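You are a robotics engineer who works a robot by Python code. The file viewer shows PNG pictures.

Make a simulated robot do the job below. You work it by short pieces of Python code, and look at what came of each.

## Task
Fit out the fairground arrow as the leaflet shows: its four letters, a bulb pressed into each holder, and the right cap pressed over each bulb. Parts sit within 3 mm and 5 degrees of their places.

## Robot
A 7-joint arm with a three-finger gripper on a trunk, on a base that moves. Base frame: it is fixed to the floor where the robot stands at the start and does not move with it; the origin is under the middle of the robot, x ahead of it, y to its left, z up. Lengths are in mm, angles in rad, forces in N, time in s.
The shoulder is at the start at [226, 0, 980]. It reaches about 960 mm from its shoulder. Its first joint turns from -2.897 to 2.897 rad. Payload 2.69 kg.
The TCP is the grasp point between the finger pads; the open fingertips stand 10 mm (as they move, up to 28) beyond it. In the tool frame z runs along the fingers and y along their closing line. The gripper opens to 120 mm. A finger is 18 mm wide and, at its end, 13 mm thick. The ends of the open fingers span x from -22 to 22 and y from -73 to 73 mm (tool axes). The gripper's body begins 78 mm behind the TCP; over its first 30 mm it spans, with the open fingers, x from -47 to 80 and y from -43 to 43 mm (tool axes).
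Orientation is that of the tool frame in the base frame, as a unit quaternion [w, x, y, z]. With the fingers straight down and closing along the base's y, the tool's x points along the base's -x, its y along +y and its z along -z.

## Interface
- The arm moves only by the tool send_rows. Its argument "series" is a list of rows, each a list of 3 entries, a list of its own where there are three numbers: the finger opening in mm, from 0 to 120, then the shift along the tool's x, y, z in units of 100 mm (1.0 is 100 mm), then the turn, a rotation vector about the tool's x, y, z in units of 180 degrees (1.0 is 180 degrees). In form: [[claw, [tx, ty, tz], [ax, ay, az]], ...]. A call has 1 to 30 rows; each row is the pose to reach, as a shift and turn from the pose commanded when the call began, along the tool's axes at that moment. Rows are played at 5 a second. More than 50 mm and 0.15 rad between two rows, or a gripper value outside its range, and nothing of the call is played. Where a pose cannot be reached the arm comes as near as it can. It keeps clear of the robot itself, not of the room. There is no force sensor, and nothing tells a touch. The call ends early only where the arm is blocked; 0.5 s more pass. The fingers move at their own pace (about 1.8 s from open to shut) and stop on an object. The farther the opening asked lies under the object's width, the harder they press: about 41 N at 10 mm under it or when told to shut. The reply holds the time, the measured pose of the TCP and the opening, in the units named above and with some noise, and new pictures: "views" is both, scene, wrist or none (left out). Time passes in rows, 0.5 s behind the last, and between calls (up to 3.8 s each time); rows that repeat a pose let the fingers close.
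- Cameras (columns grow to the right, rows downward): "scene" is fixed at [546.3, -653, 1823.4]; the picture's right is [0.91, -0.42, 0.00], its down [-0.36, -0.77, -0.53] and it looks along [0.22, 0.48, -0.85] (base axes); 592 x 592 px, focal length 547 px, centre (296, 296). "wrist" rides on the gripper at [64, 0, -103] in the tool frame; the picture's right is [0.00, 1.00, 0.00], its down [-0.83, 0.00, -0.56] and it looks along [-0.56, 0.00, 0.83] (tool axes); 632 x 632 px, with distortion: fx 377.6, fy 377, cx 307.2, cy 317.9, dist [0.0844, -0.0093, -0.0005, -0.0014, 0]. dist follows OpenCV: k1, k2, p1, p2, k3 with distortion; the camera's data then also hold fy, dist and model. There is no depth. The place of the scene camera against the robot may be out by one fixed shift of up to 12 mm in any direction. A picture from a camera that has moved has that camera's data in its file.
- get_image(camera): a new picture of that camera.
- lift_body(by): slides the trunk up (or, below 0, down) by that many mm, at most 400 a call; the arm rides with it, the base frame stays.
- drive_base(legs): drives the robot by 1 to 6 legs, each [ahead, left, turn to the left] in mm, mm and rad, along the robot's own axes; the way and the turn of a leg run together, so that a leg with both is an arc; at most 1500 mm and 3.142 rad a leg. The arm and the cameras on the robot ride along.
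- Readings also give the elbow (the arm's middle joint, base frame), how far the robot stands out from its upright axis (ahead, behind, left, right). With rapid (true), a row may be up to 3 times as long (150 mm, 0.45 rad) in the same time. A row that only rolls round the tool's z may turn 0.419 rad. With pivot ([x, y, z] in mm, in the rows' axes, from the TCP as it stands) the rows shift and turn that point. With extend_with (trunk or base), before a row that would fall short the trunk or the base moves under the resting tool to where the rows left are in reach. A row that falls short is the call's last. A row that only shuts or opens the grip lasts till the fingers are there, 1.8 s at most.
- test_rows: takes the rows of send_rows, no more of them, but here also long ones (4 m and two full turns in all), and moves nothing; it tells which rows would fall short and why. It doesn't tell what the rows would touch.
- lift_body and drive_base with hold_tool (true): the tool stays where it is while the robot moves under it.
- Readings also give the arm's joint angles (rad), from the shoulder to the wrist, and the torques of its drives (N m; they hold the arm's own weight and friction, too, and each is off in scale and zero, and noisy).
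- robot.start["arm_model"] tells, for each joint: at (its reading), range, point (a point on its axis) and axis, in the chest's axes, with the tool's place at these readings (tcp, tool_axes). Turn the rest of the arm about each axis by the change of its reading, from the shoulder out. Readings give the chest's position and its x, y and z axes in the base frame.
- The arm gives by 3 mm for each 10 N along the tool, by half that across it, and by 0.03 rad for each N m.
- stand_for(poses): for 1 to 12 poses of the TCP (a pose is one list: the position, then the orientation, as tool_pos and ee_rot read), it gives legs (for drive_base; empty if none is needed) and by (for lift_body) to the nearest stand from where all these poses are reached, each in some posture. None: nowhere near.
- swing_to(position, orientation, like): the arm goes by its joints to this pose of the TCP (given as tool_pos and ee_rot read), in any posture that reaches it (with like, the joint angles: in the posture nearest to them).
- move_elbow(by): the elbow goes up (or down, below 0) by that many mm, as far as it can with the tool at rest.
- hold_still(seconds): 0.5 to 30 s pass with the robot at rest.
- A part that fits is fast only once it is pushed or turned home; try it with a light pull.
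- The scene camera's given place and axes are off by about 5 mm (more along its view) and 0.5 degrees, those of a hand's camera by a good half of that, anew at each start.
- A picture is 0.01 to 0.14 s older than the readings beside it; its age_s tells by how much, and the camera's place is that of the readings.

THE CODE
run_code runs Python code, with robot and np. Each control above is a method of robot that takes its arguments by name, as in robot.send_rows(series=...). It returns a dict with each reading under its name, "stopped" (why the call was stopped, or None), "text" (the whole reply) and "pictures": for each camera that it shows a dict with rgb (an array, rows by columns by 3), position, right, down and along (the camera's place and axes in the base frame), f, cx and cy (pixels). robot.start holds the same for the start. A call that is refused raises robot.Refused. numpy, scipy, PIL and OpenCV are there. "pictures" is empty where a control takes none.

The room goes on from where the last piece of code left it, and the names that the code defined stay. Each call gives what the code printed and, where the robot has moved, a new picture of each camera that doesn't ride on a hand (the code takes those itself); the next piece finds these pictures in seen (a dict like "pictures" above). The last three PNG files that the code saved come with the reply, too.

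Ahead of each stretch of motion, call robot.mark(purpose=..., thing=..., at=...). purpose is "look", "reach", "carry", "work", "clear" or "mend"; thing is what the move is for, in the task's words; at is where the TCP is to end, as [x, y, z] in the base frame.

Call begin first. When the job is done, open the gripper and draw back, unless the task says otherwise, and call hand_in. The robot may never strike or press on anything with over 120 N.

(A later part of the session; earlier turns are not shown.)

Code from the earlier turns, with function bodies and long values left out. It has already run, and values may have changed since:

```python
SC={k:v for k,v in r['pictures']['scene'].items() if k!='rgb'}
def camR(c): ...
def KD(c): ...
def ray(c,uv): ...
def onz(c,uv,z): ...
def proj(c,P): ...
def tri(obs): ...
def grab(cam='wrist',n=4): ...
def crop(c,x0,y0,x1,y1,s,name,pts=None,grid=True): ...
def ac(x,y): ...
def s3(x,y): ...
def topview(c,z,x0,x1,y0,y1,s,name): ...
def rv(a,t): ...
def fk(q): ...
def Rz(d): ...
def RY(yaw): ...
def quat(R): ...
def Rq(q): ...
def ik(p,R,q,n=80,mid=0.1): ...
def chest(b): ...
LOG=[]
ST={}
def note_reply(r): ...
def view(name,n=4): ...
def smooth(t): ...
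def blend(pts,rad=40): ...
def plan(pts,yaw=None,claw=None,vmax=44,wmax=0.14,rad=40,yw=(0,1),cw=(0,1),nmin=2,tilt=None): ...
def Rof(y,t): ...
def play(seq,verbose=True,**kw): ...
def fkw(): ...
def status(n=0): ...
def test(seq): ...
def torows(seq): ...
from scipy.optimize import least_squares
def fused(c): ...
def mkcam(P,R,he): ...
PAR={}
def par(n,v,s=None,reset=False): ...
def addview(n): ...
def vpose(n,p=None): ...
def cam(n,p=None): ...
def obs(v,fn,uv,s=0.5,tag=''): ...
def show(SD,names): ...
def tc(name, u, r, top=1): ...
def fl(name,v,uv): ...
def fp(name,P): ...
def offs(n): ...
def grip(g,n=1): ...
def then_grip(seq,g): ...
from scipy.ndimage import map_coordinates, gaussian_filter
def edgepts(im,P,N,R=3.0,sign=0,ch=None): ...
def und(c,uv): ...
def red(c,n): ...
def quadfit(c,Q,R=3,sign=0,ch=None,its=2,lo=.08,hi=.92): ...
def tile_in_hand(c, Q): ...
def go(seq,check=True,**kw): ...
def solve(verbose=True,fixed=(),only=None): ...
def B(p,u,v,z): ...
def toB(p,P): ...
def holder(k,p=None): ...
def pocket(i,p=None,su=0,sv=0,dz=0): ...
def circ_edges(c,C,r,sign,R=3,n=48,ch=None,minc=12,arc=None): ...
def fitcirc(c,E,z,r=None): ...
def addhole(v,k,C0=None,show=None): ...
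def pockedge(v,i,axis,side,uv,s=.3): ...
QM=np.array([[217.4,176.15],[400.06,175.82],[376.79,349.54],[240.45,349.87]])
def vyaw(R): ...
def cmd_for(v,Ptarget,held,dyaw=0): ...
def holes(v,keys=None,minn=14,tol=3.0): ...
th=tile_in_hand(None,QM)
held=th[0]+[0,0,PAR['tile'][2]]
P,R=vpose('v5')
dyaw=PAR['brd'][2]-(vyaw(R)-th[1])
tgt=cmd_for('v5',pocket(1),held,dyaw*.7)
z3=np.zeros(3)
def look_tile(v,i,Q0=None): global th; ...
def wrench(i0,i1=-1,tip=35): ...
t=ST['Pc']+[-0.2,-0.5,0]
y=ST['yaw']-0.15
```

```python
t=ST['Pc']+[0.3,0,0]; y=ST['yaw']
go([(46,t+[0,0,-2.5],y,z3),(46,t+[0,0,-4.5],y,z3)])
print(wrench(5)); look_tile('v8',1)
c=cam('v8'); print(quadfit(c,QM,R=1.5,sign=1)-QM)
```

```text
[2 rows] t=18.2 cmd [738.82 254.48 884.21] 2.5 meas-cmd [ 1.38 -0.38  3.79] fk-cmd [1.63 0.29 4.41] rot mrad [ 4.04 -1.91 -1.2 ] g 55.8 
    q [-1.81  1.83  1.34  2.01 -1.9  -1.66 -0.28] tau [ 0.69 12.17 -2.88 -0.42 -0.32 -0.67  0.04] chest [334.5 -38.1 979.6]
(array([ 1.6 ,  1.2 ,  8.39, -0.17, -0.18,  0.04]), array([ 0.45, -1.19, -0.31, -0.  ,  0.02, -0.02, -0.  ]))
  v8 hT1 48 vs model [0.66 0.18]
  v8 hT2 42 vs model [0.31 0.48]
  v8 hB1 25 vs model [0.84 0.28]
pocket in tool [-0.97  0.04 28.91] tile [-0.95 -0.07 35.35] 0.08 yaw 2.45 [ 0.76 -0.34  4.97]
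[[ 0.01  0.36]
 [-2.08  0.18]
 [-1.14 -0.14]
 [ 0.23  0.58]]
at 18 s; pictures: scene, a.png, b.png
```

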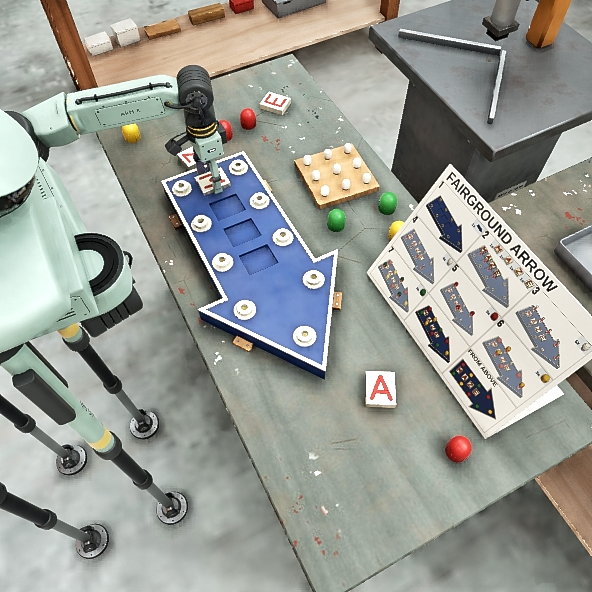

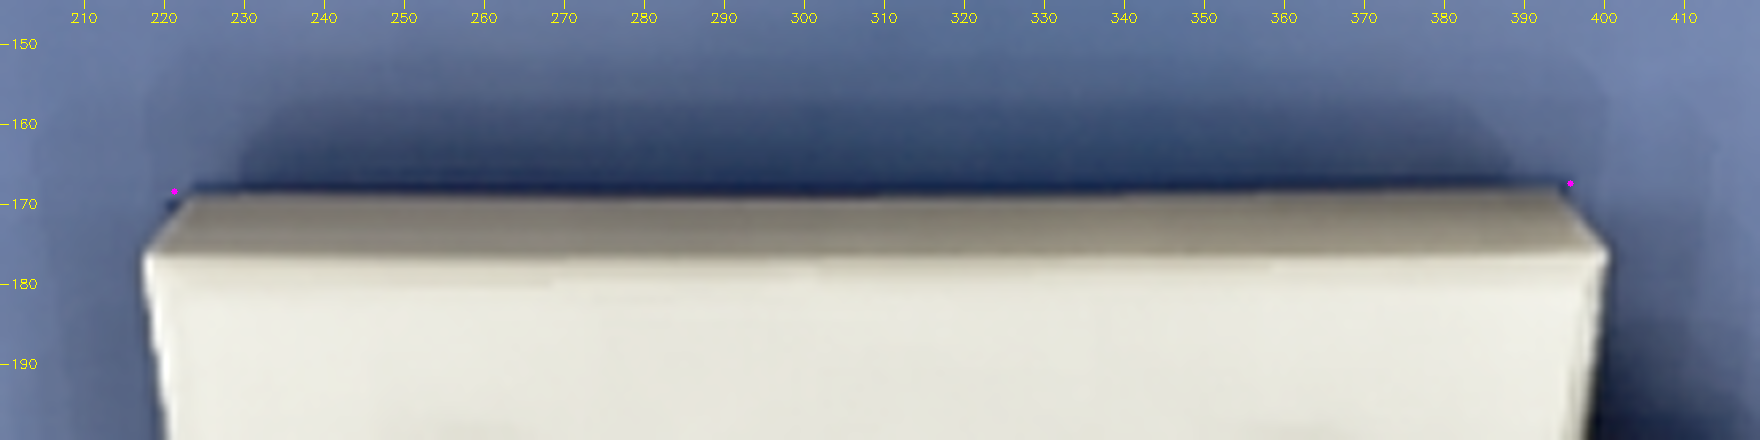

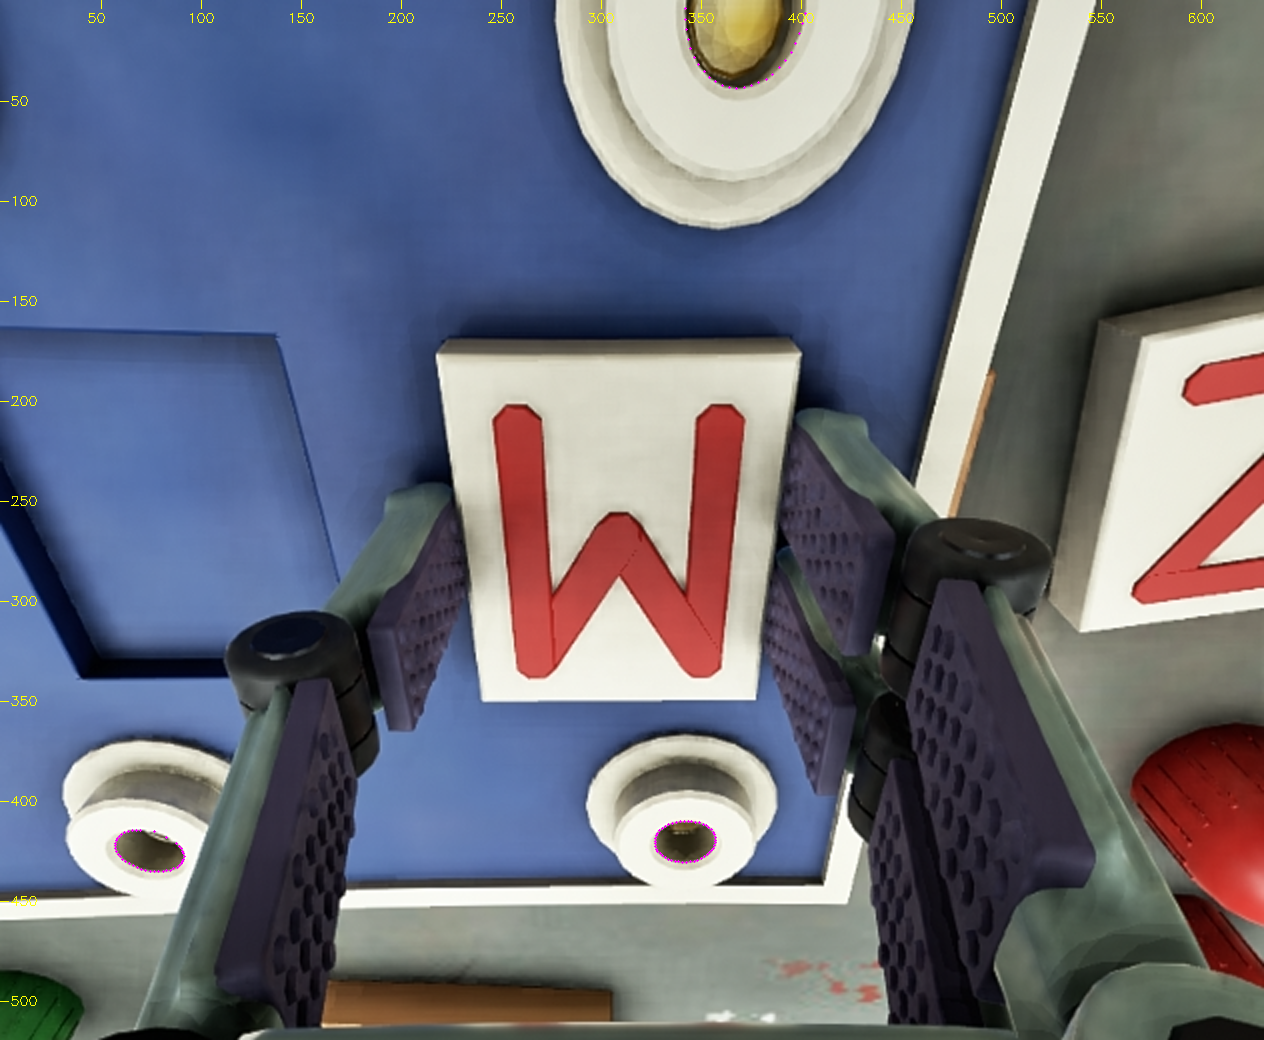

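```python
for v in ['v4','v5','v8']:
    c=cam(v)
    for name,a,b,sg in [('far',pocket(2,None,.8,1),pocket(2,None,.0,1),0),('left',pocket(2,None,1,.8),pocket(2,None,1,0.0),0)]:
        ds=np.arange(-3,11,.1); prof=[]
        L=a+(b-a)*np.linspace(0,1,25)[:,None]
        for d in ds:
            uv=proj(c,L-[0,0,d]); prof.append(map_coordinates(c['rgb'][...,2].astype(float),[uv[:,1],uv[:,0]],order=1).mean())
        g=np.gradient(gaussian_filter(np.array(prof),2)); print(v,name,'top',ds[g.argmin()].round(2),'floor',ds[g.argmax()].round(2))
```

```text
v4 far top -0.4 floor 7.1
v4 left top -0.2 floor 6.7
v5 far top -0.5 floor 6.7
v5 left top -0.1 floor 6.7
v8 far top -0.3 floor 7.0
v8 left top -0.1 floor 6.7
at 18 s; pictures: none, as the robot has not moved
```

```python
t=ST['Pc'].copy(); y=ST['yaw']
play([(46,t+[0,0,-3],y,z3),(46,t+[0,0,-3],y,z3),(46,t+[0,0,3.5],y,z3),(72,t+[0,0,3.5],y,z3)])
robot.mark(purpose='reach',thing='letter A',at=[853,-361,856])
tgt=np.r_[PAR['A'][:2],PAR['zt'][0]+9+26]-[0.6,0.4,0]
seq=plan([ST['Pc']+[0,0,60],np.r_[tgt[:2],940],tgt],yaw=PAR['A'][2],claw=76,wmax=0.147,vmax=47,rad=45,yw=(0.1,.85),cw=(.2,1))
# ease the last rows
l=seq[-1]; seq=then_grip(seq,46); print(len(seq),[s[1].round(0).tolist() for s in seq[-6:]])
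go(seq)
c=view('v9'); addview('v9'); crop(c,120,130,520,450,3,'a.png');
Q=quadfit(cam('v9'),QM,R=6,sign=1); print(Q,tile_in_hand(None,Q)); crop(c,120,130,520,450,3,'a.png',Q);
```

```text
[4 rows] t=19.3 cmd [738.82 254.48 887.71] 2.5 meas-cmd [-0.12 -1.28  0.09] fk-cmd [ 0.81 -0.61 -0.44] rot mrad [ 4.04 -1.91 -1.2 ] g 72.1 
    q [-1.81  1.83  1.34  2.01 -1.9  -1.66 -0.28] tau [ 0.32 14.7  -5.76 -1.62  0.1   0.05 -0.02] chest [334.7 -38.1 979.1]
19 [[839.0, -288.0, 941.0], [847.0, -331.0, 932.0], [852.0, -361.0, 901.0], [852.0, -361.0, 871.0], [852.0, -361.0, 856.0], [852.0, -361.0, 856.0]]
[19 rows] t=24.2 cmd [ 852.22 -361.26  856.18] 62.4 meas-cmd [ 2.18  0.76 -0.38] fk-cmd [ 2.64  0.49 -0.49] rot mrad [ 3.42  2.07 -4.14] g 56.0 
    q [-0.18  1.85  1.54  1.64 -1.85 -1.58 -2.55] tau [ 0.34 18.68 -6.06 -1.7   0.01 -0.06 -0.01] chest [334.7 -38.1 979.7]
[[216.15 168.58]
 [401.32 168.15]
 [376.42 345.15]
 [240.34 345.74]] (array([ 1.2 , -0.1 , 19.61]), np.float64(0.1028627367112774), np.float64(0.9699829526502981), array([ 1.17, -0.07, 19.73]), array([ 0.16,  0.36, -0.27]), np.float64(0.8866208125635922))
at 24 s; pictures: scene, a.png
```

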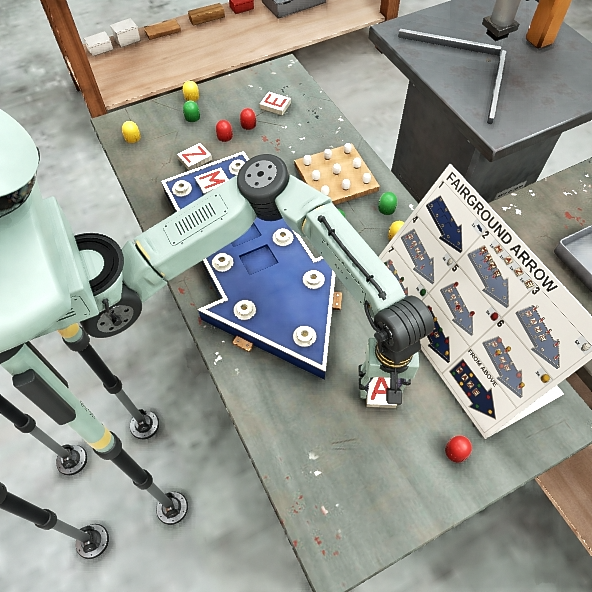

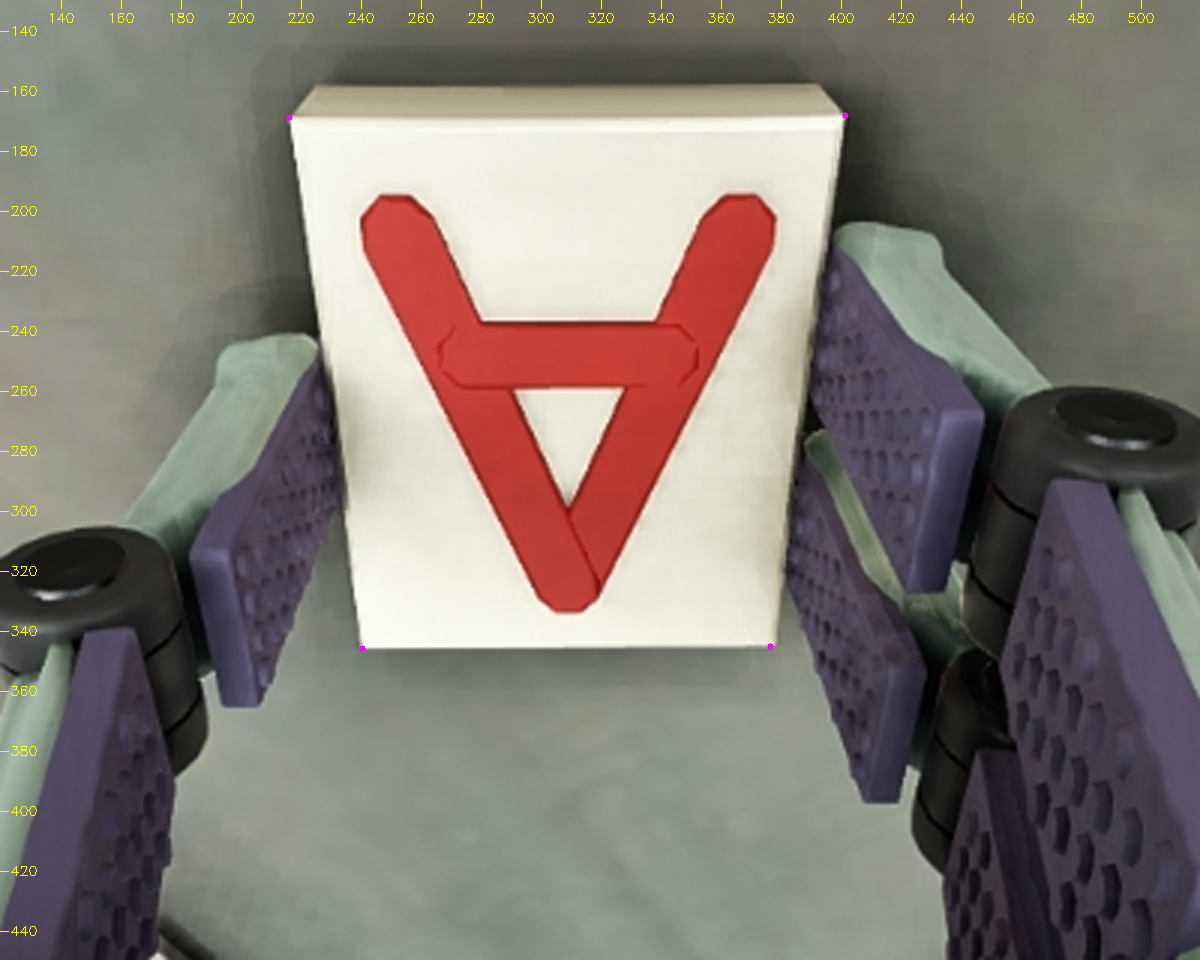

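```python
def plan(pts,yaw=None,claw=None,vmax=47,wmax=0.147,rad=40,yw=(0,1),cw=(0,1),acc=9,dec=5,tilt=None):
    path=blend([ST['Pc']]+list(pts),rad); s=np.r_[0,np.cumsum(np.linalg.norm(np.diff(path,axis=0),axis=1))]; L=max(s[-1],1e-9)
    y0=ST['yaw']; y1=y0 if yaw is None else yaw; g0=ST['gc']; g1=g0 if claw is None else claw
    t0=ST['tilt']; t1=t0 if tilt is None else np.array(tilt,float)
    def prof(n,k):
        v=np.minimum(1,np.minimum((np.arange(n)+1)/(k+1),(n-np.arange(n))/(k+1))); return np.cumsum(v)/v.sum()
    for n in range(1,150):
        i=np.arange(n); env=np.minimum(acc*(i+1)**1.3,dec*(n-i)**1.4)
        if np.minimum(env,vmax).sum()<L: continue
        lo,hi=0,vmax
        for _ in range(40):
            m=(lo+hi)/2
            if np.minimum(env,m).sum()<L: lo=m
            else: hi=m
        v=np.minimum(env,hi); u=np.cumsum(v)/v.sum()
        i0=int(round(yw[0]*n)); i1=min(n,max(i0+1,int(round(yw[1]*n)))); i0=min(i0,i1-1); f=np.r_[np.zeros(i0),prof(i1-i0,1),np.ones(n-i1)]
        Y=y0+(y1-y0)*f
        if np.hypot(np.radians(y1-y0),np.linalg.norm(t1-t0))*np.diff(np.r_[0,f]).max()<=wmax: break
    P=np.array([[np.interp(x*L,s,path[:,j]) for j in range(3)] for x in u])
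    G=np.where((np.arange(n)+1)/n>cw[0],g1,g0)
    return [(float(G[i]),P[i],float(Y[i]),t0+(t1-t0)*f[i]) for i in range(n)]
def tile_held(v):
    # near and far edges + left edge of the top face; the fingers fix y and yaw
    c=cam(v); Q=quadfit(c,QM,R=7,sign=1); T=cam('T'); w,h,t=PAR['tile']
    n=(Q[0,1]+Q[1,1])/2; f_=(Q[2,1]+Q[3,1])/2
    def f(x):
        uv=proj(T,np.array([[x[0]+h/2,-w/2,x[1]],[x[0]+h/2,w/2,x[1]],[x[0]-h/2,w/2,x[1]],[x[0]-h/2,-w/2,x[1]]]))
        return np.r_[uv[:2,1].mean()-n,uv[2:,1].mean()-f_,(x[1]-19.55)/1.5]
    x=least_squares(f,[0,19.5]).x; return np.array([x[0],-0.07,x[1]]),0.1,Q
print(tile_held('v3'),tile_held('v9'))
th=tile_held('v9'); held=th[0]+[0,0,PAR['tile'][2]]
yb=PAR['brd'][2]
tgt=pocket(2)+[0,0,5]-RY(yb)@held-[0.8,-0.4,-0.4]
seq=plan([ST['Pc']+[0,0,85],np.r_[tgt[:2],950],tgt],yaw=yb-0.05,rad=30,yw=(0.1,.85)); print(len(seq),[s[1].round(0).tolist() for s in seq])
robot.mark(purpose='carry',thing='letter A',at=[float(tgt[0]),float(tgt[1]),888])
go(seq); look_tile('v10',2)
```

```text
(array([-0.85, -0.07, 19.24]), 0.1, array([[217.4 , 176.15],
       [400.06, 175.82],
       [376.79, 349.54],
       [240.45, 349.87]])) (array([ 1.32, -0.07, 19.29]), 0.1, array([[216.1 , 168.6 ],
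       [401.44, 168.13],
       [376.13, 345.15],
       [240.38, 345.74]]))
18 [[852.0, -361.0, 865.0], [852.0, -361.0, 887.0], [851.0, -358.0, 924.0], [843.0, -318.0, 941.0], [834.0, -273.0, 943.0], [825.0, -228.0, 943.0], [816.0, -184.0, 944.0], [807.0, -139.0, 945.0], [798.0, -94.0, 946.0], [789.0, -50.0, 946.0], [780.0, -5.0, 947.0], [771.0, 40.0, 948.0], [762.0, 85.0, 949.0], [753.0, 129.0, 949.0], [747.0, 162.0, 939.0], [745.0, 171.0, 919.0], [745.0, 171.0, 906.0], [745.0, 171.0, 901.0]]
[18 rows] t=28.1 cmd [744.89 171.15 900.82] 2.5 meas-cmd [-0.59 -0.25  0.28] fk-cmd [-0.89 -2.29 -0.96] rot mrad [-3.95 -2.09  1.87] g 56.0 
    q [-1.7   1.77  1.23  2.15 -1.93 -1.74 -0.55] tau [ 0.72 14.2  -5.51 -1.83  0.01  0.04 -0.06] chest [333.6 -39.8 979.8]
 skip hT1 5 [2.5  1.67]
  v10 hT2 48 vs model [-0.6  -0.86]
  v10 hT3 19 vs model [-0.59 -0.7 ]
  v10 hB2 23 vs model [-0.17 -0.64]
pocket in tool [ 0.    0.05 40.99] tile [ 1.32 -0.07 35.15] 0.1 yaw 2.63 [-0.61 -0.5   0.44]
at 28 s; pictures: scene, a.png, b.png
```

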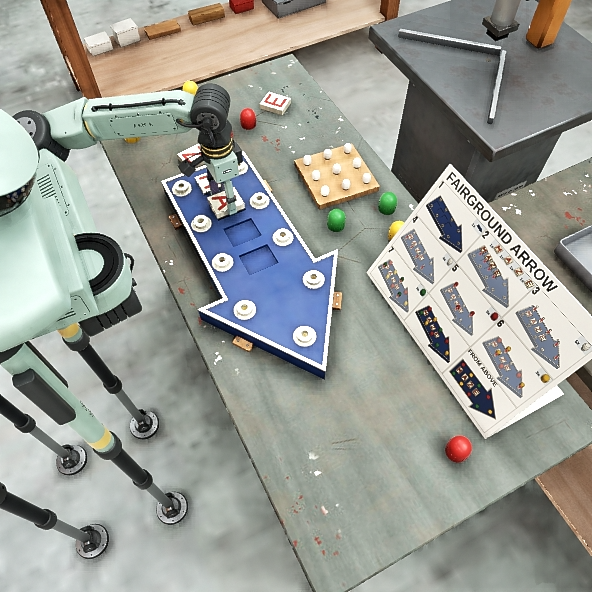

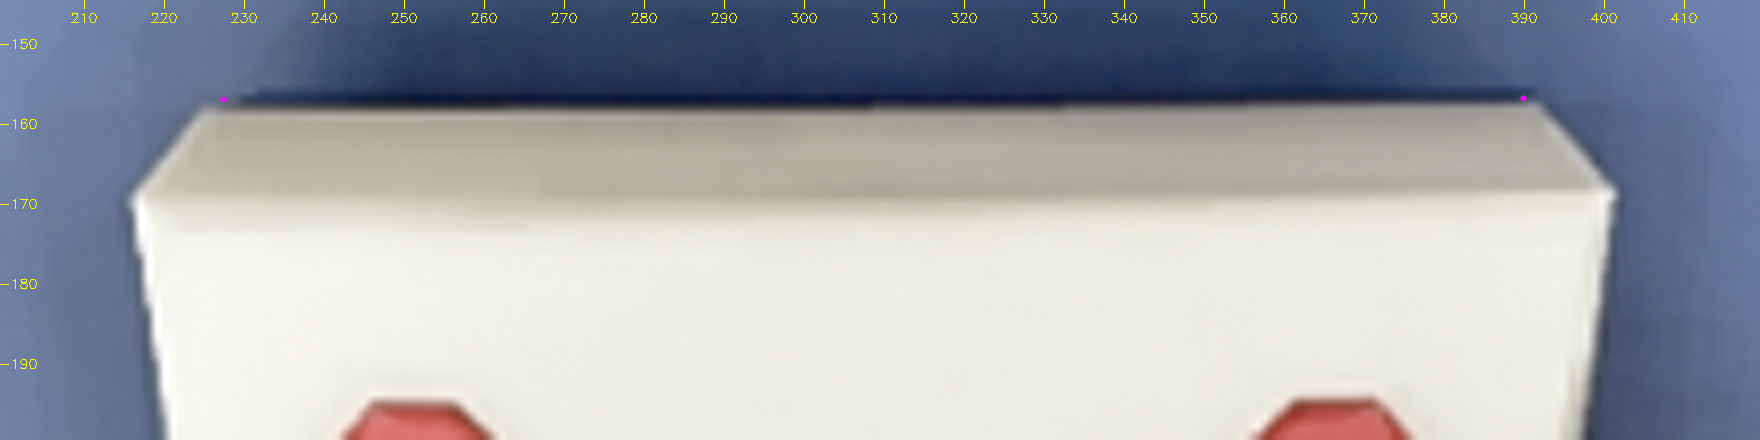

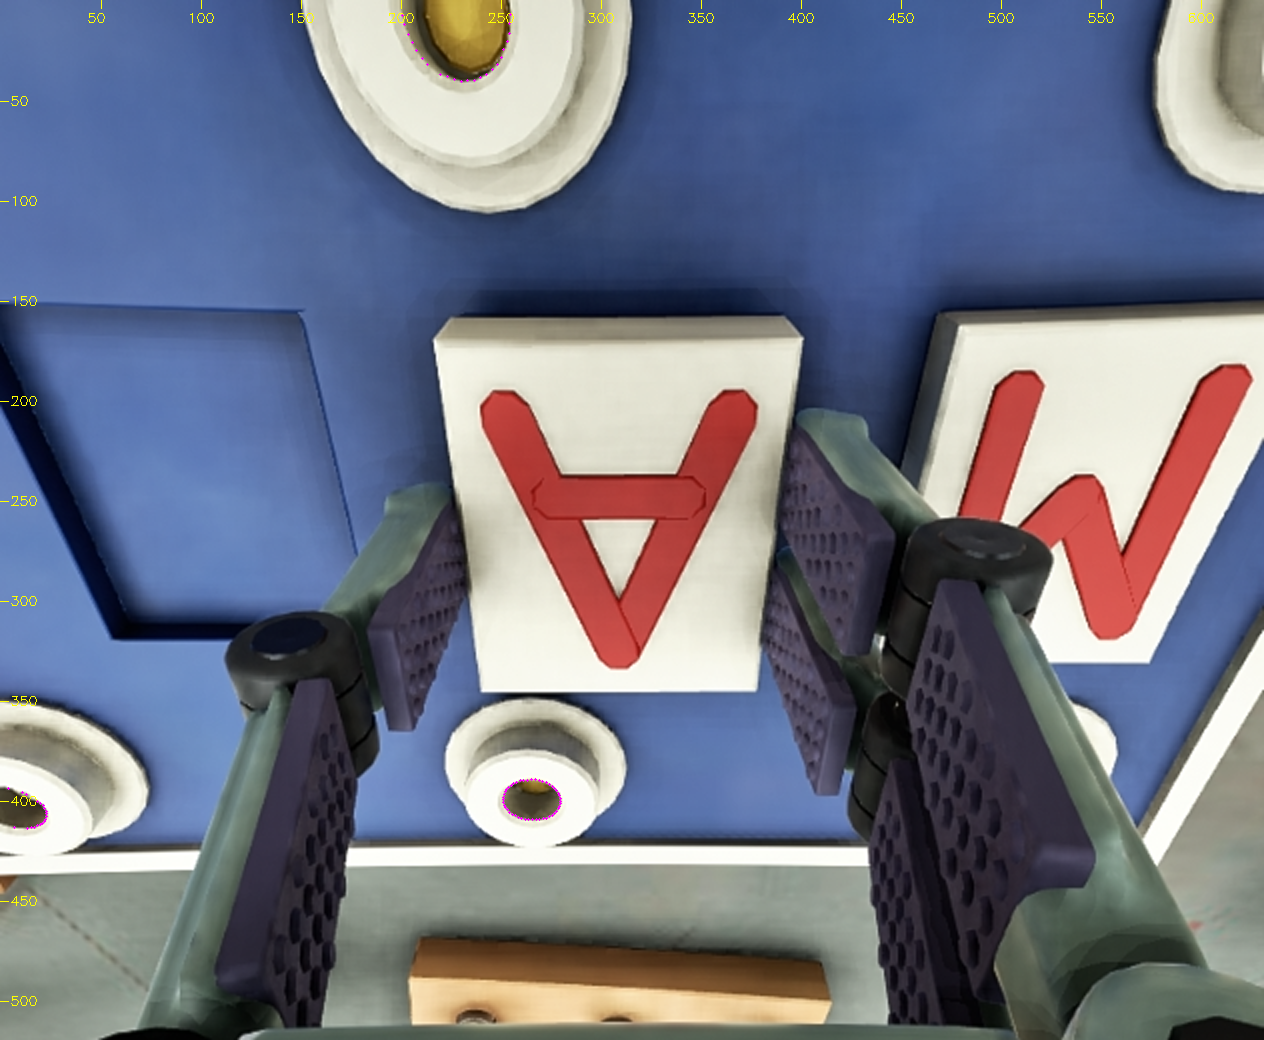

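```python
SD=solve(); show(SD,['he','brd','zb','zh','pock','hu','hv'])
def tile_in(v,i,depth=4.5):
    held=th[0]+[0,0,PAR['tile'][2]]
    P,R=vpose(v); dyaw=PAR['brd'][2]-(vyaw(R)-th[1])-0.05
    tgt=cmd_for(v,pocket(i)+[0.15,0,0],held,dyaw); y=ST['yaw']+dyaw; print('corr',tgt-ST['Pc'],dyaw)
    h=ST['Pc'][2]-tgt[2]
    go([(46,tgt+[0,0,max(1.5,h-2)],y,z3),(46,tgt+[0,0,1],y,z3),(46,tgt+[0,0,-1.2],y,z3),(46,tgt+[0,0,-depth],y,z3)])
i0=len(LOG)-1
tile_in('v10',2); print(wrench(i0)); look_tile('v11',2)
```

```text
cost 53.6 972
he [-1.18 -0.53  0.07 -1.11 -3.15  3.18] +- [0.63 0.21 2.46 0.69 1.46 1.1 ]
brd [741.09 254.51   2.54] +- [0.64 0.31 0.07]
zb [860.32] +- [2.5]
zh [873.78] +- [2.49]
pock [83.88 57.13 68.94] +- [0.26 0.26 0.29]
hu [-15.   104.91 224.9  354.53 464.78] +- [0.17 0.31 0.63 0.7  0.75]
hv [72.86 79.93] +- [0.2  0.57]
corr [ 1.62  0.27 -5.8 ] -0.0038480326407046156
[4 rows] t=29.2 cmd [746.51 171.42 890.52] 2.5 meas-cmd [ 0.49 -1.02 -1.12] fk-cmd [-0.65 -1.7  -0.76] rot mrad [-6.   -0.13  1.94] g 56.0 
    q [-1.7   1.77  1.26  2.15 -1.92 -1.71 -0.55] tau [ 0.99 14.12 -5.46 -2.56  0.33  0.25 -0.01] chest [333.5 -39.8 980.2]
(array([-2.27, -1.33,  0.17,  0.17, -0.27,  0.05]), array([ 0.16, -0.04,  0.03, -0.07, -0.  , -0.  ,  0.  ]))
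 skip hT1 1 [ 9.98 15.09]
  v11 hT2 48 vs model [-1.03 -0.93]
 skip hT3 6 [-0.96 -0.22]
 skip hB2 1 [10.81  6.84]
pocket in tool [ 2.06 -0.31 30.17] tile [ 1.32 -0.07 35.15] 0.1 yaw 2.55 [ 0.33 -0.14 -0.03]
at 29 s; pictures: scene, a.png, b.png
```

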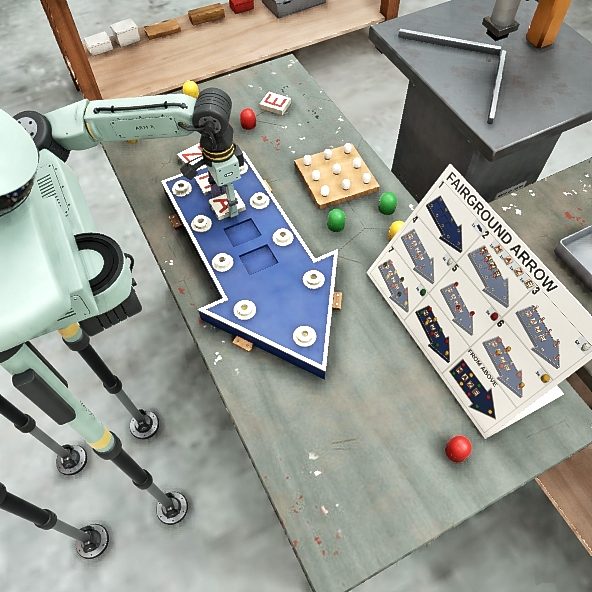

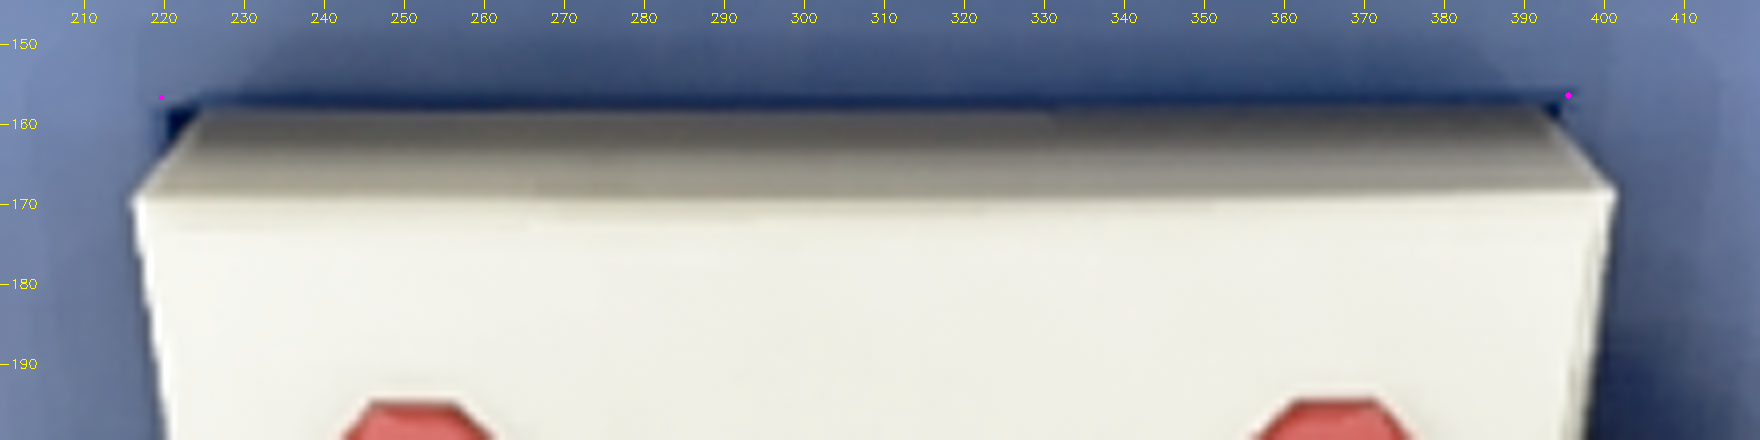

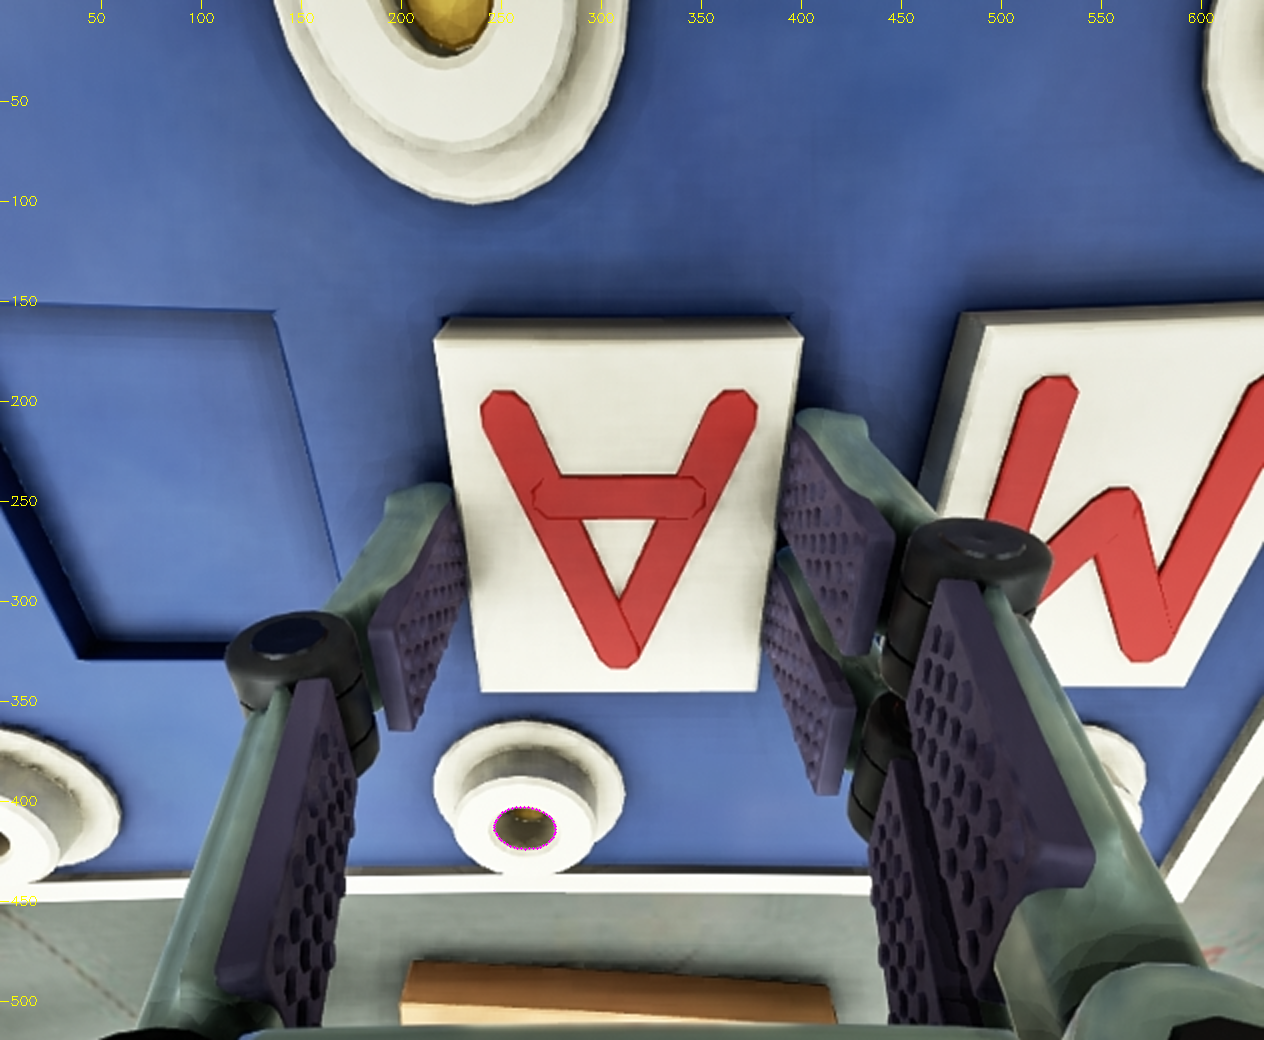

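```python
crop(cam('v5'),500,120,632,330,6,'a.png'); crop(SC,170,85,300,180,12,'b.png');
```

```text
at 29 s; pictures: a.png, b.png
```

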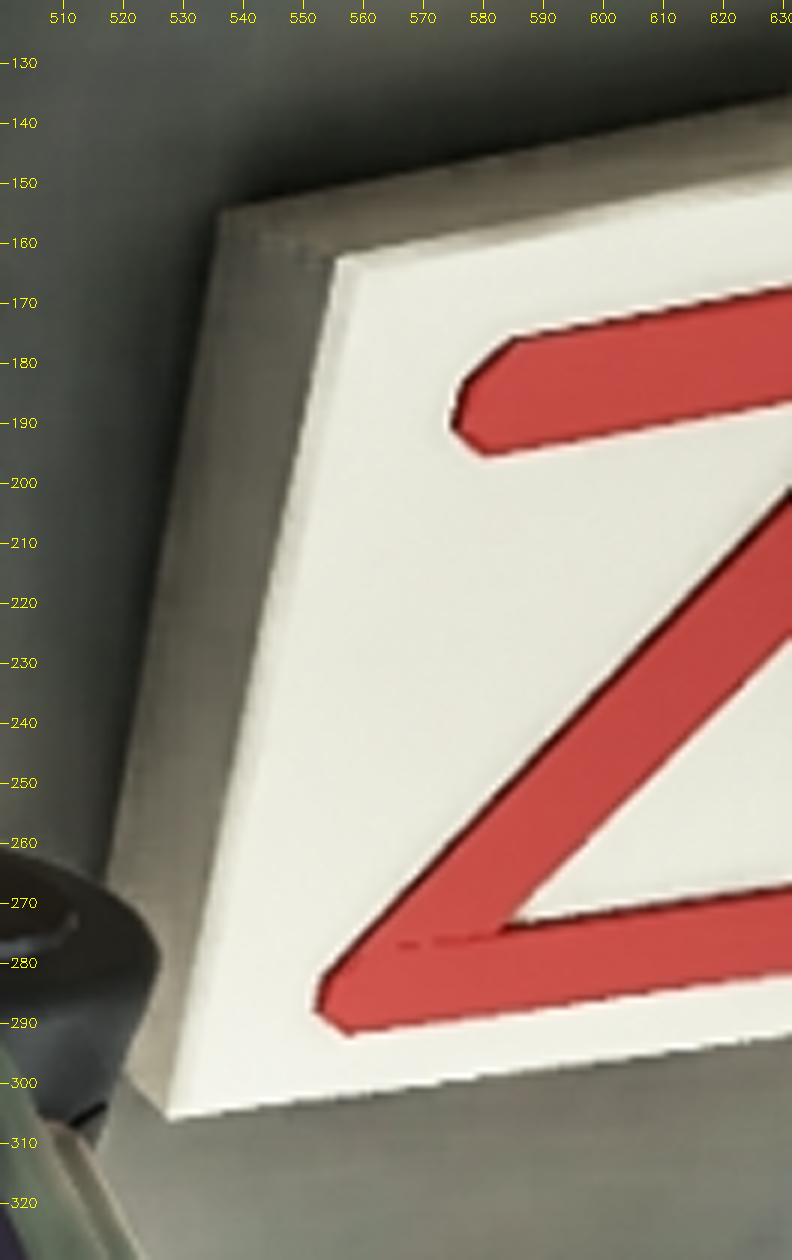

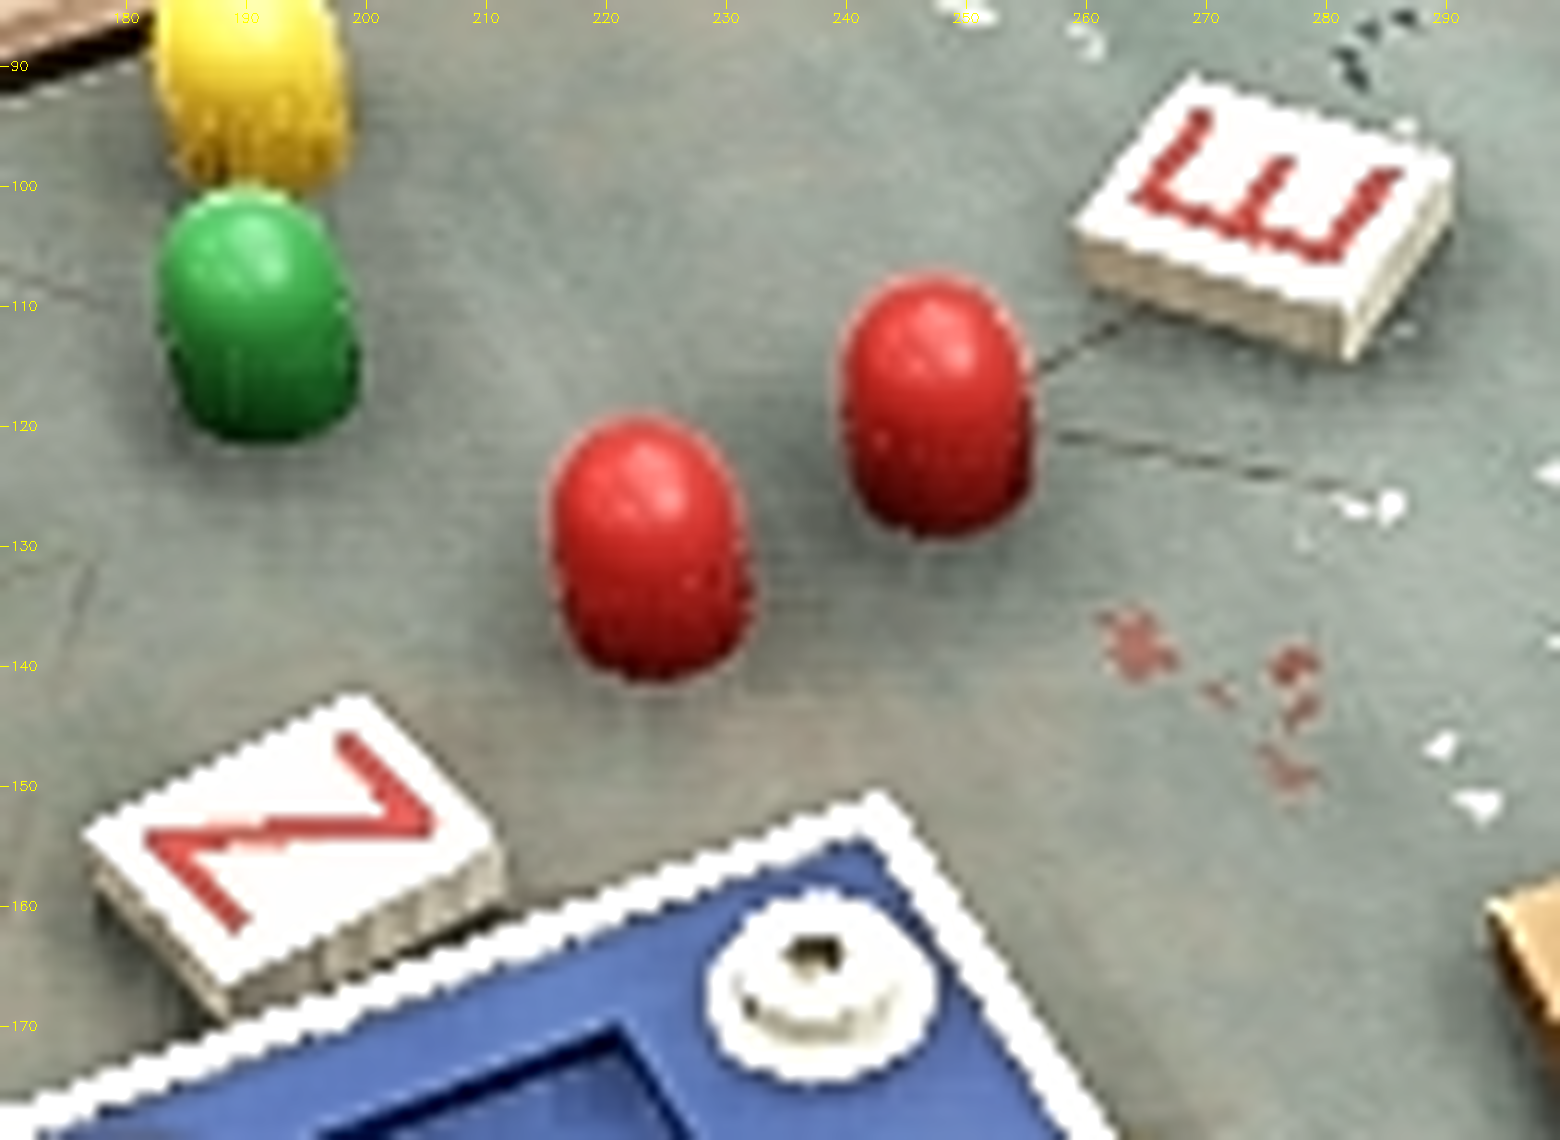

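```python
par('Z',[737,390,10]); par('E',[1010,495,130])
for v,u,r,t,uv in [('v5',-1,1,1,(555.7,162.3)),('v5',-1,1,0,(536.3,154.5)),('v5',1,1,1,(527.3,306.2)),('S',-1,-1,1,(176.5,154)),('S',1,-1,1,(199.7,142.2)),('S',1,1,1,(211.7,154.7)),('S',-1,1,1,(187.7,167))]: obs(v,tc('Z',u,r,t),uv,.6,'Z')
for v,u,r,t,uv in [('S',1,-1,1,(259,103.5)),('S',1,1,1,(268.8,90.7)),('S',-1,1,1,(291,97.7)),('S',-1,-1,1,(282,110))]: obs(v,tc('E',u,r,t),uv,.6,'E')
for n,d in {'g1':dict(v4=(353.5,482),S=(292.7,151.4)),'g2':dict(v4=(376,482.3),S=(289.6,146.6))}.items():
    for v,uv in d.items(): obs(v,fl(n,v,uv),uv,0.7,n)
SD=solve(); show(SD,['Z','E','zt','sc'])
c=cam('v4'); print('tail rim',onz(c,[(498,0),(470,128),(408.5,416.5)],863), 'cleat',onz(c,[(471,169),(457,228)],829))
print([tc('Z',u,1)(PAR) for u in (-1,1)])
# finger outline in the tool frame at 56 mm opening
T=cam('T')
for nm,uv,x in [('tip outer',(192,252),9),('knuckle outer',(113,330),11)]:
    d=ray(T,uv); print(nm,T['position']+d*(x-T['position'][0])/d[0])
```

```text
cost 58.8 1056
Z [736.81 386.91  12.34] +- [0.65 0.54 0.28]
E [1006.18  487.35  129.99] +- [1.44 2.   1.31]
zt [821.8] +- [2.54]
sc [-10.01  -6.08   5.14  -8.65   6.67  -1.49] +- [4.43 2.56 4.01 2.95 4.13 1.29]
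tail rim [[664.68 311.01 863.  ]
 [697.56 313.04 863.  ]
 [847.26 319.84 863.  ]] cleat [[718.16 331.59 829.  ]
 [745.95 332.87 829.  ]]
[array([709.52, 352.12, 837.58]), array([776.13, 366.7 , 837.58])]
tip outer [  9.   -39.69  17.12]
knuckle outer [ 11.   -45.2  -31.01]
at 29 s; pictures: none, as the robot has not moved
```

```python
def tile_home(v,i):
    held=th[0]+[0,0,PAR['tile'][2]]; P,R=vpose(v)
    d=held[2]-(R.T@(pocket(i)-P))[2]; t=ST['Pc']+[0,0,d-6.5]; y=ST['yaw']; print('depth now',d)
    return t,y
t,y=tile_home('v11',2); t=t+[-0.5,0,0]
robot.mark(purpose='work',thing='letter A',at=list(map(float,t)))
i0=len(LOG)-2
play([(46,t+[0,0,-2],y,z3),(46,t+[0,0,-7],y,z3),(46,t+[0,0,-7],y,z3),(46,t+[0,0,-1],y,z3),(70,t+[0,0,-1],y,z3)])
tgt=np.r_[PAR['Z'][:2],856.3]-[0.5,-0.6,0]
robot.mark(purpose='reach',thing='letter Z',at=list(map(float,tgt)))
seq=plan([np.r_[ST['Pc'][:2],930],np.r_[tgt[:2],930],tgt],yaw=PAR['Z'][2],rad=25,yw=(0.2,.7))
seq=then_grip(seq,46); print(len(seq),[s[1].round(0).tolist() for s in seq])
go(seq)
c=view('v12'); addview('v12'); th=tile_held('v12'); print(th); crop(c,0,0,632,520,2,'a.png',th[2]);
```

```text
depth now 4.992584683041116
[5 rows] t=30.6 cmd [746.01 171.42 888.02] 2.5 meas-cmd [-0.21 -0.42  0.18] fk-cmd [ 0.39 -1.19 -0.39] rot mrad [ 2.04 -1.95  1.94] g 70.1 
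    q [-1.7   1.76  1.26  2.16 -1.9  -1.71 -0.55] tau [ 0.12 13.44 -5.42 -1.88 -0.01 -0.03  0.01] chest [333.6 -39.9 980.1]
12 [[746.0, 171.0, 897.0], [746.0, 176.0, 918.0], [744.0, 211.0, 930.0], [742.0, 251.0, 930.0], [741.0, 292.0, 930.0], [739.0, 332.0, 930.0], [737.0, 372.0, 925.0], [736.0, 388.0, 898.0], [736.0, 388.0, 874.0], [736.0, 388.0, 861.0], [736.0, 388.0, 856.0], [736.0, 388.0, 856.0]]
[12 rows] t=33.9 cmd [736.31 387.51 856.3 ] 12.3 meas-cmd [0.39 0.69 1.6 ] fk-cmd [0.04 0.47 1.85] rot mrad [ 0.43 -3.98 -2.97] g 56.0 
    q [-1.8   1.73  1.42  1.67 -1.75 -1.7  -0.1 ] tau [ 0.54 18.87 -6.23 -0.65 -0.01 -0.02 -0.03] chest [333.2 -38.8 979. ]
(array([ 0.76, -0.07, 19.97]), 0.1, array([[217.35, 169.37],
       [397.41, 169.2 ],
       [375.14, 344.33],
       [241.14, 344.43]]))
at 34 s; pictures: scene, a.png
```

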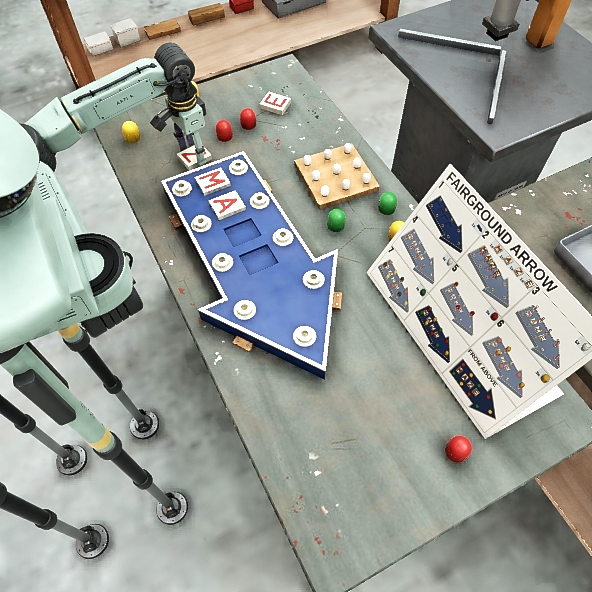

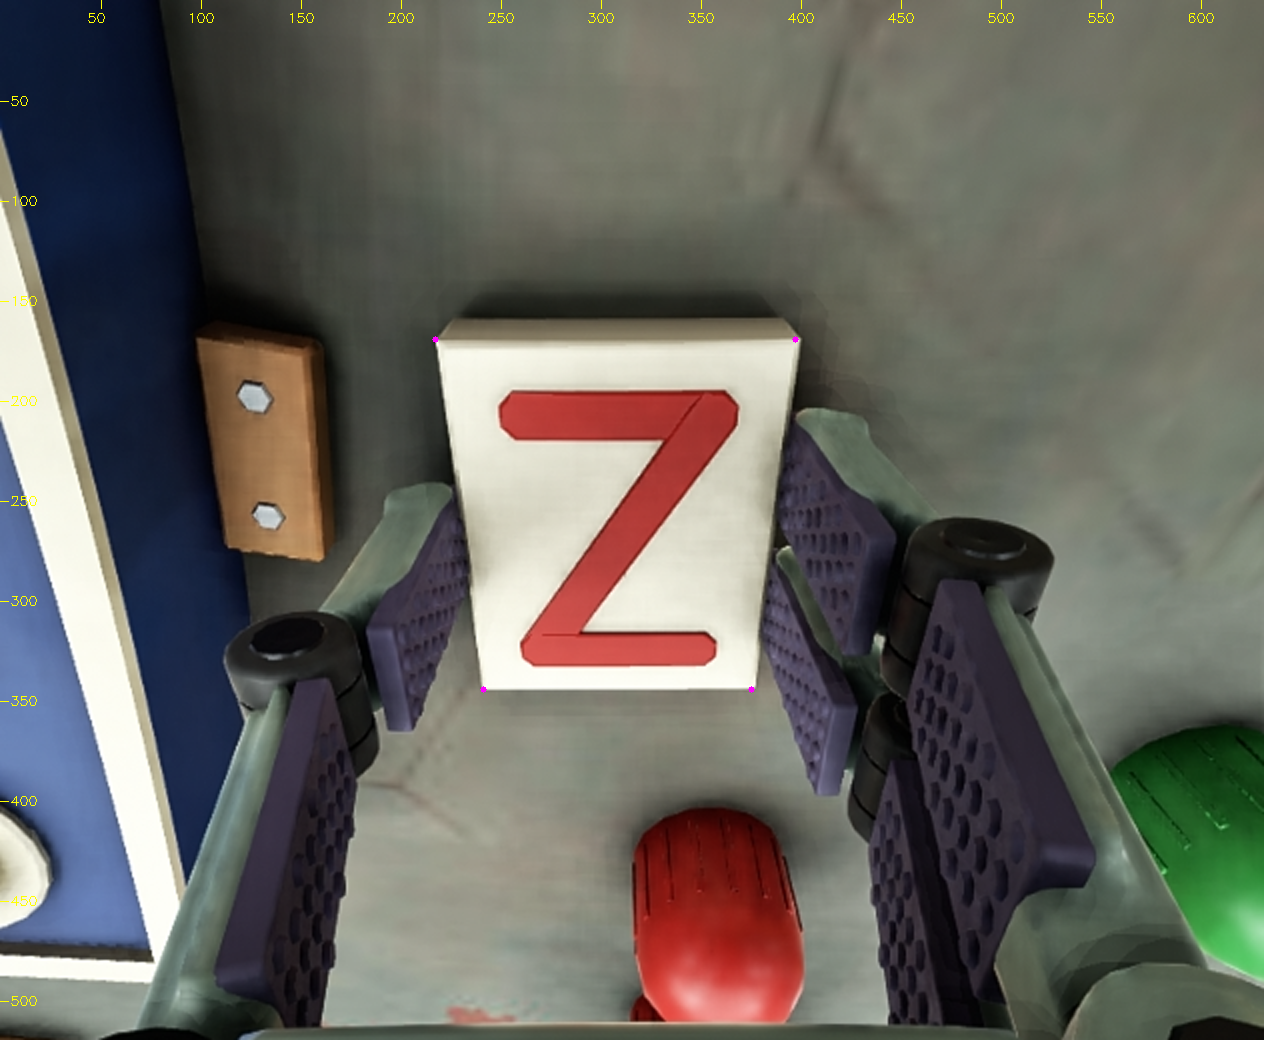

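```python
def tile_held(v):
    c=cam(v); Q=quadfit(c,QM,R=8,sign=1); T=cam('T'); w,h,t=PAR['tile']
    n=(Q[0,1]+Q[1,1])/2; f_=(Q[2,1]+Q[3,1])/2
    def f(x):
        uv=proj(T,np.array([[x[0]+h/2,-w/2-.07,x[1]],[x[0]+h/2,w/2,x[1]],[x[0]-h/2,w/2,x[1]],[x[0]-h/2,-w/2-.07,x[1]]]))
        return np.r_[uv[:2,1].mean()-n,uv[2:,1].mean()-f_,(uv[0,0]-Q[0,0]),(uv[3,0]-Q[3,0])*.5]
    x=least_squares(f,[0,19.5]).x; return np.array([x[0],-0.07,x[1]]),0.1,Q
for v in ['v3','v9','v12']: print(tile_held(v)[0])
th=tile_held('v12'); held=th[0]+[0,0,PAR['tile'][2]]
yb=PAR['brd'][2]
tgt=pocket(3)+[0,0,5]-RY(yb)@held-[0.3,-0.3,0]
seq=plan([np.r_[ST['Pc'][:2],940],np.r_[tgt[:2],940],tgt],yaw=yb,rad=25,yw=(0.25,.75),dec=3); print(len(seq),[s[1].round(0).tolist() for s in seq])
robot.mark(purpose='carry',thing='letter Z',at=[float(tgt[0]),float(tgt[1]),889])
go(seq); look_tile('v13',3)
```

```text
[-1.09 -0.07 19.16]
[ 1.11 -0.07 19.13]
[ 0.52 -0.07 20.62]
14 [[736.0, 388.0, 865.0], [736.0, 388.0, 887.0], [736.0, 385.0, 925.0], [738.0, 346.0, 940.0], [740.0, 303.0, 940.0], [742.0, 260.0, 940.0], [743.0, 216.0, 940.0], [745.0, 173.0, 940.0], [747.0, 136.0, 940.0], [748.0, 108.0, 937.0], [749.0, 90.0, 926.0], [749.0, 87.0, 913.0], [749.0, 87.0, 905.0], [749.0, 87.0, 902.0]]
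[14 rows] t=37.0 cmd [748.82  87.15 901.74] 2.5 meas-cmd [ 0.08 -0.75 -0.24] fk-cmd [ 0.38 -0.93 -0.7 ] rot mrad [ 2.    0.04 -4.19] g 56.0 
    q [-1.6   1.91  1.24  2.25 -2.04 -1.6  -0.76] tau [ 0.09 11.95 -4.93 -3.07  0.07 -0.03  0.02] chest [333.9 -38.9 978.9]
 skip hT2 6 [-1.85 -1.61]
  v13 hT3 41 vs model [ 0.07 -0.08]
 skip hB2 2 [ 5.52 -0.21]
  v13 hB3 20 vs model [0.11 0.26]
pocket in tool [ 0.73  0.43 41.05] tile [ 0.52 -0.07 36.4 ] 0.1 yaw 2.36 [ 0.49 -0.85 -0.35]
at 37 s; pictures: scene, a.png, b.png
```

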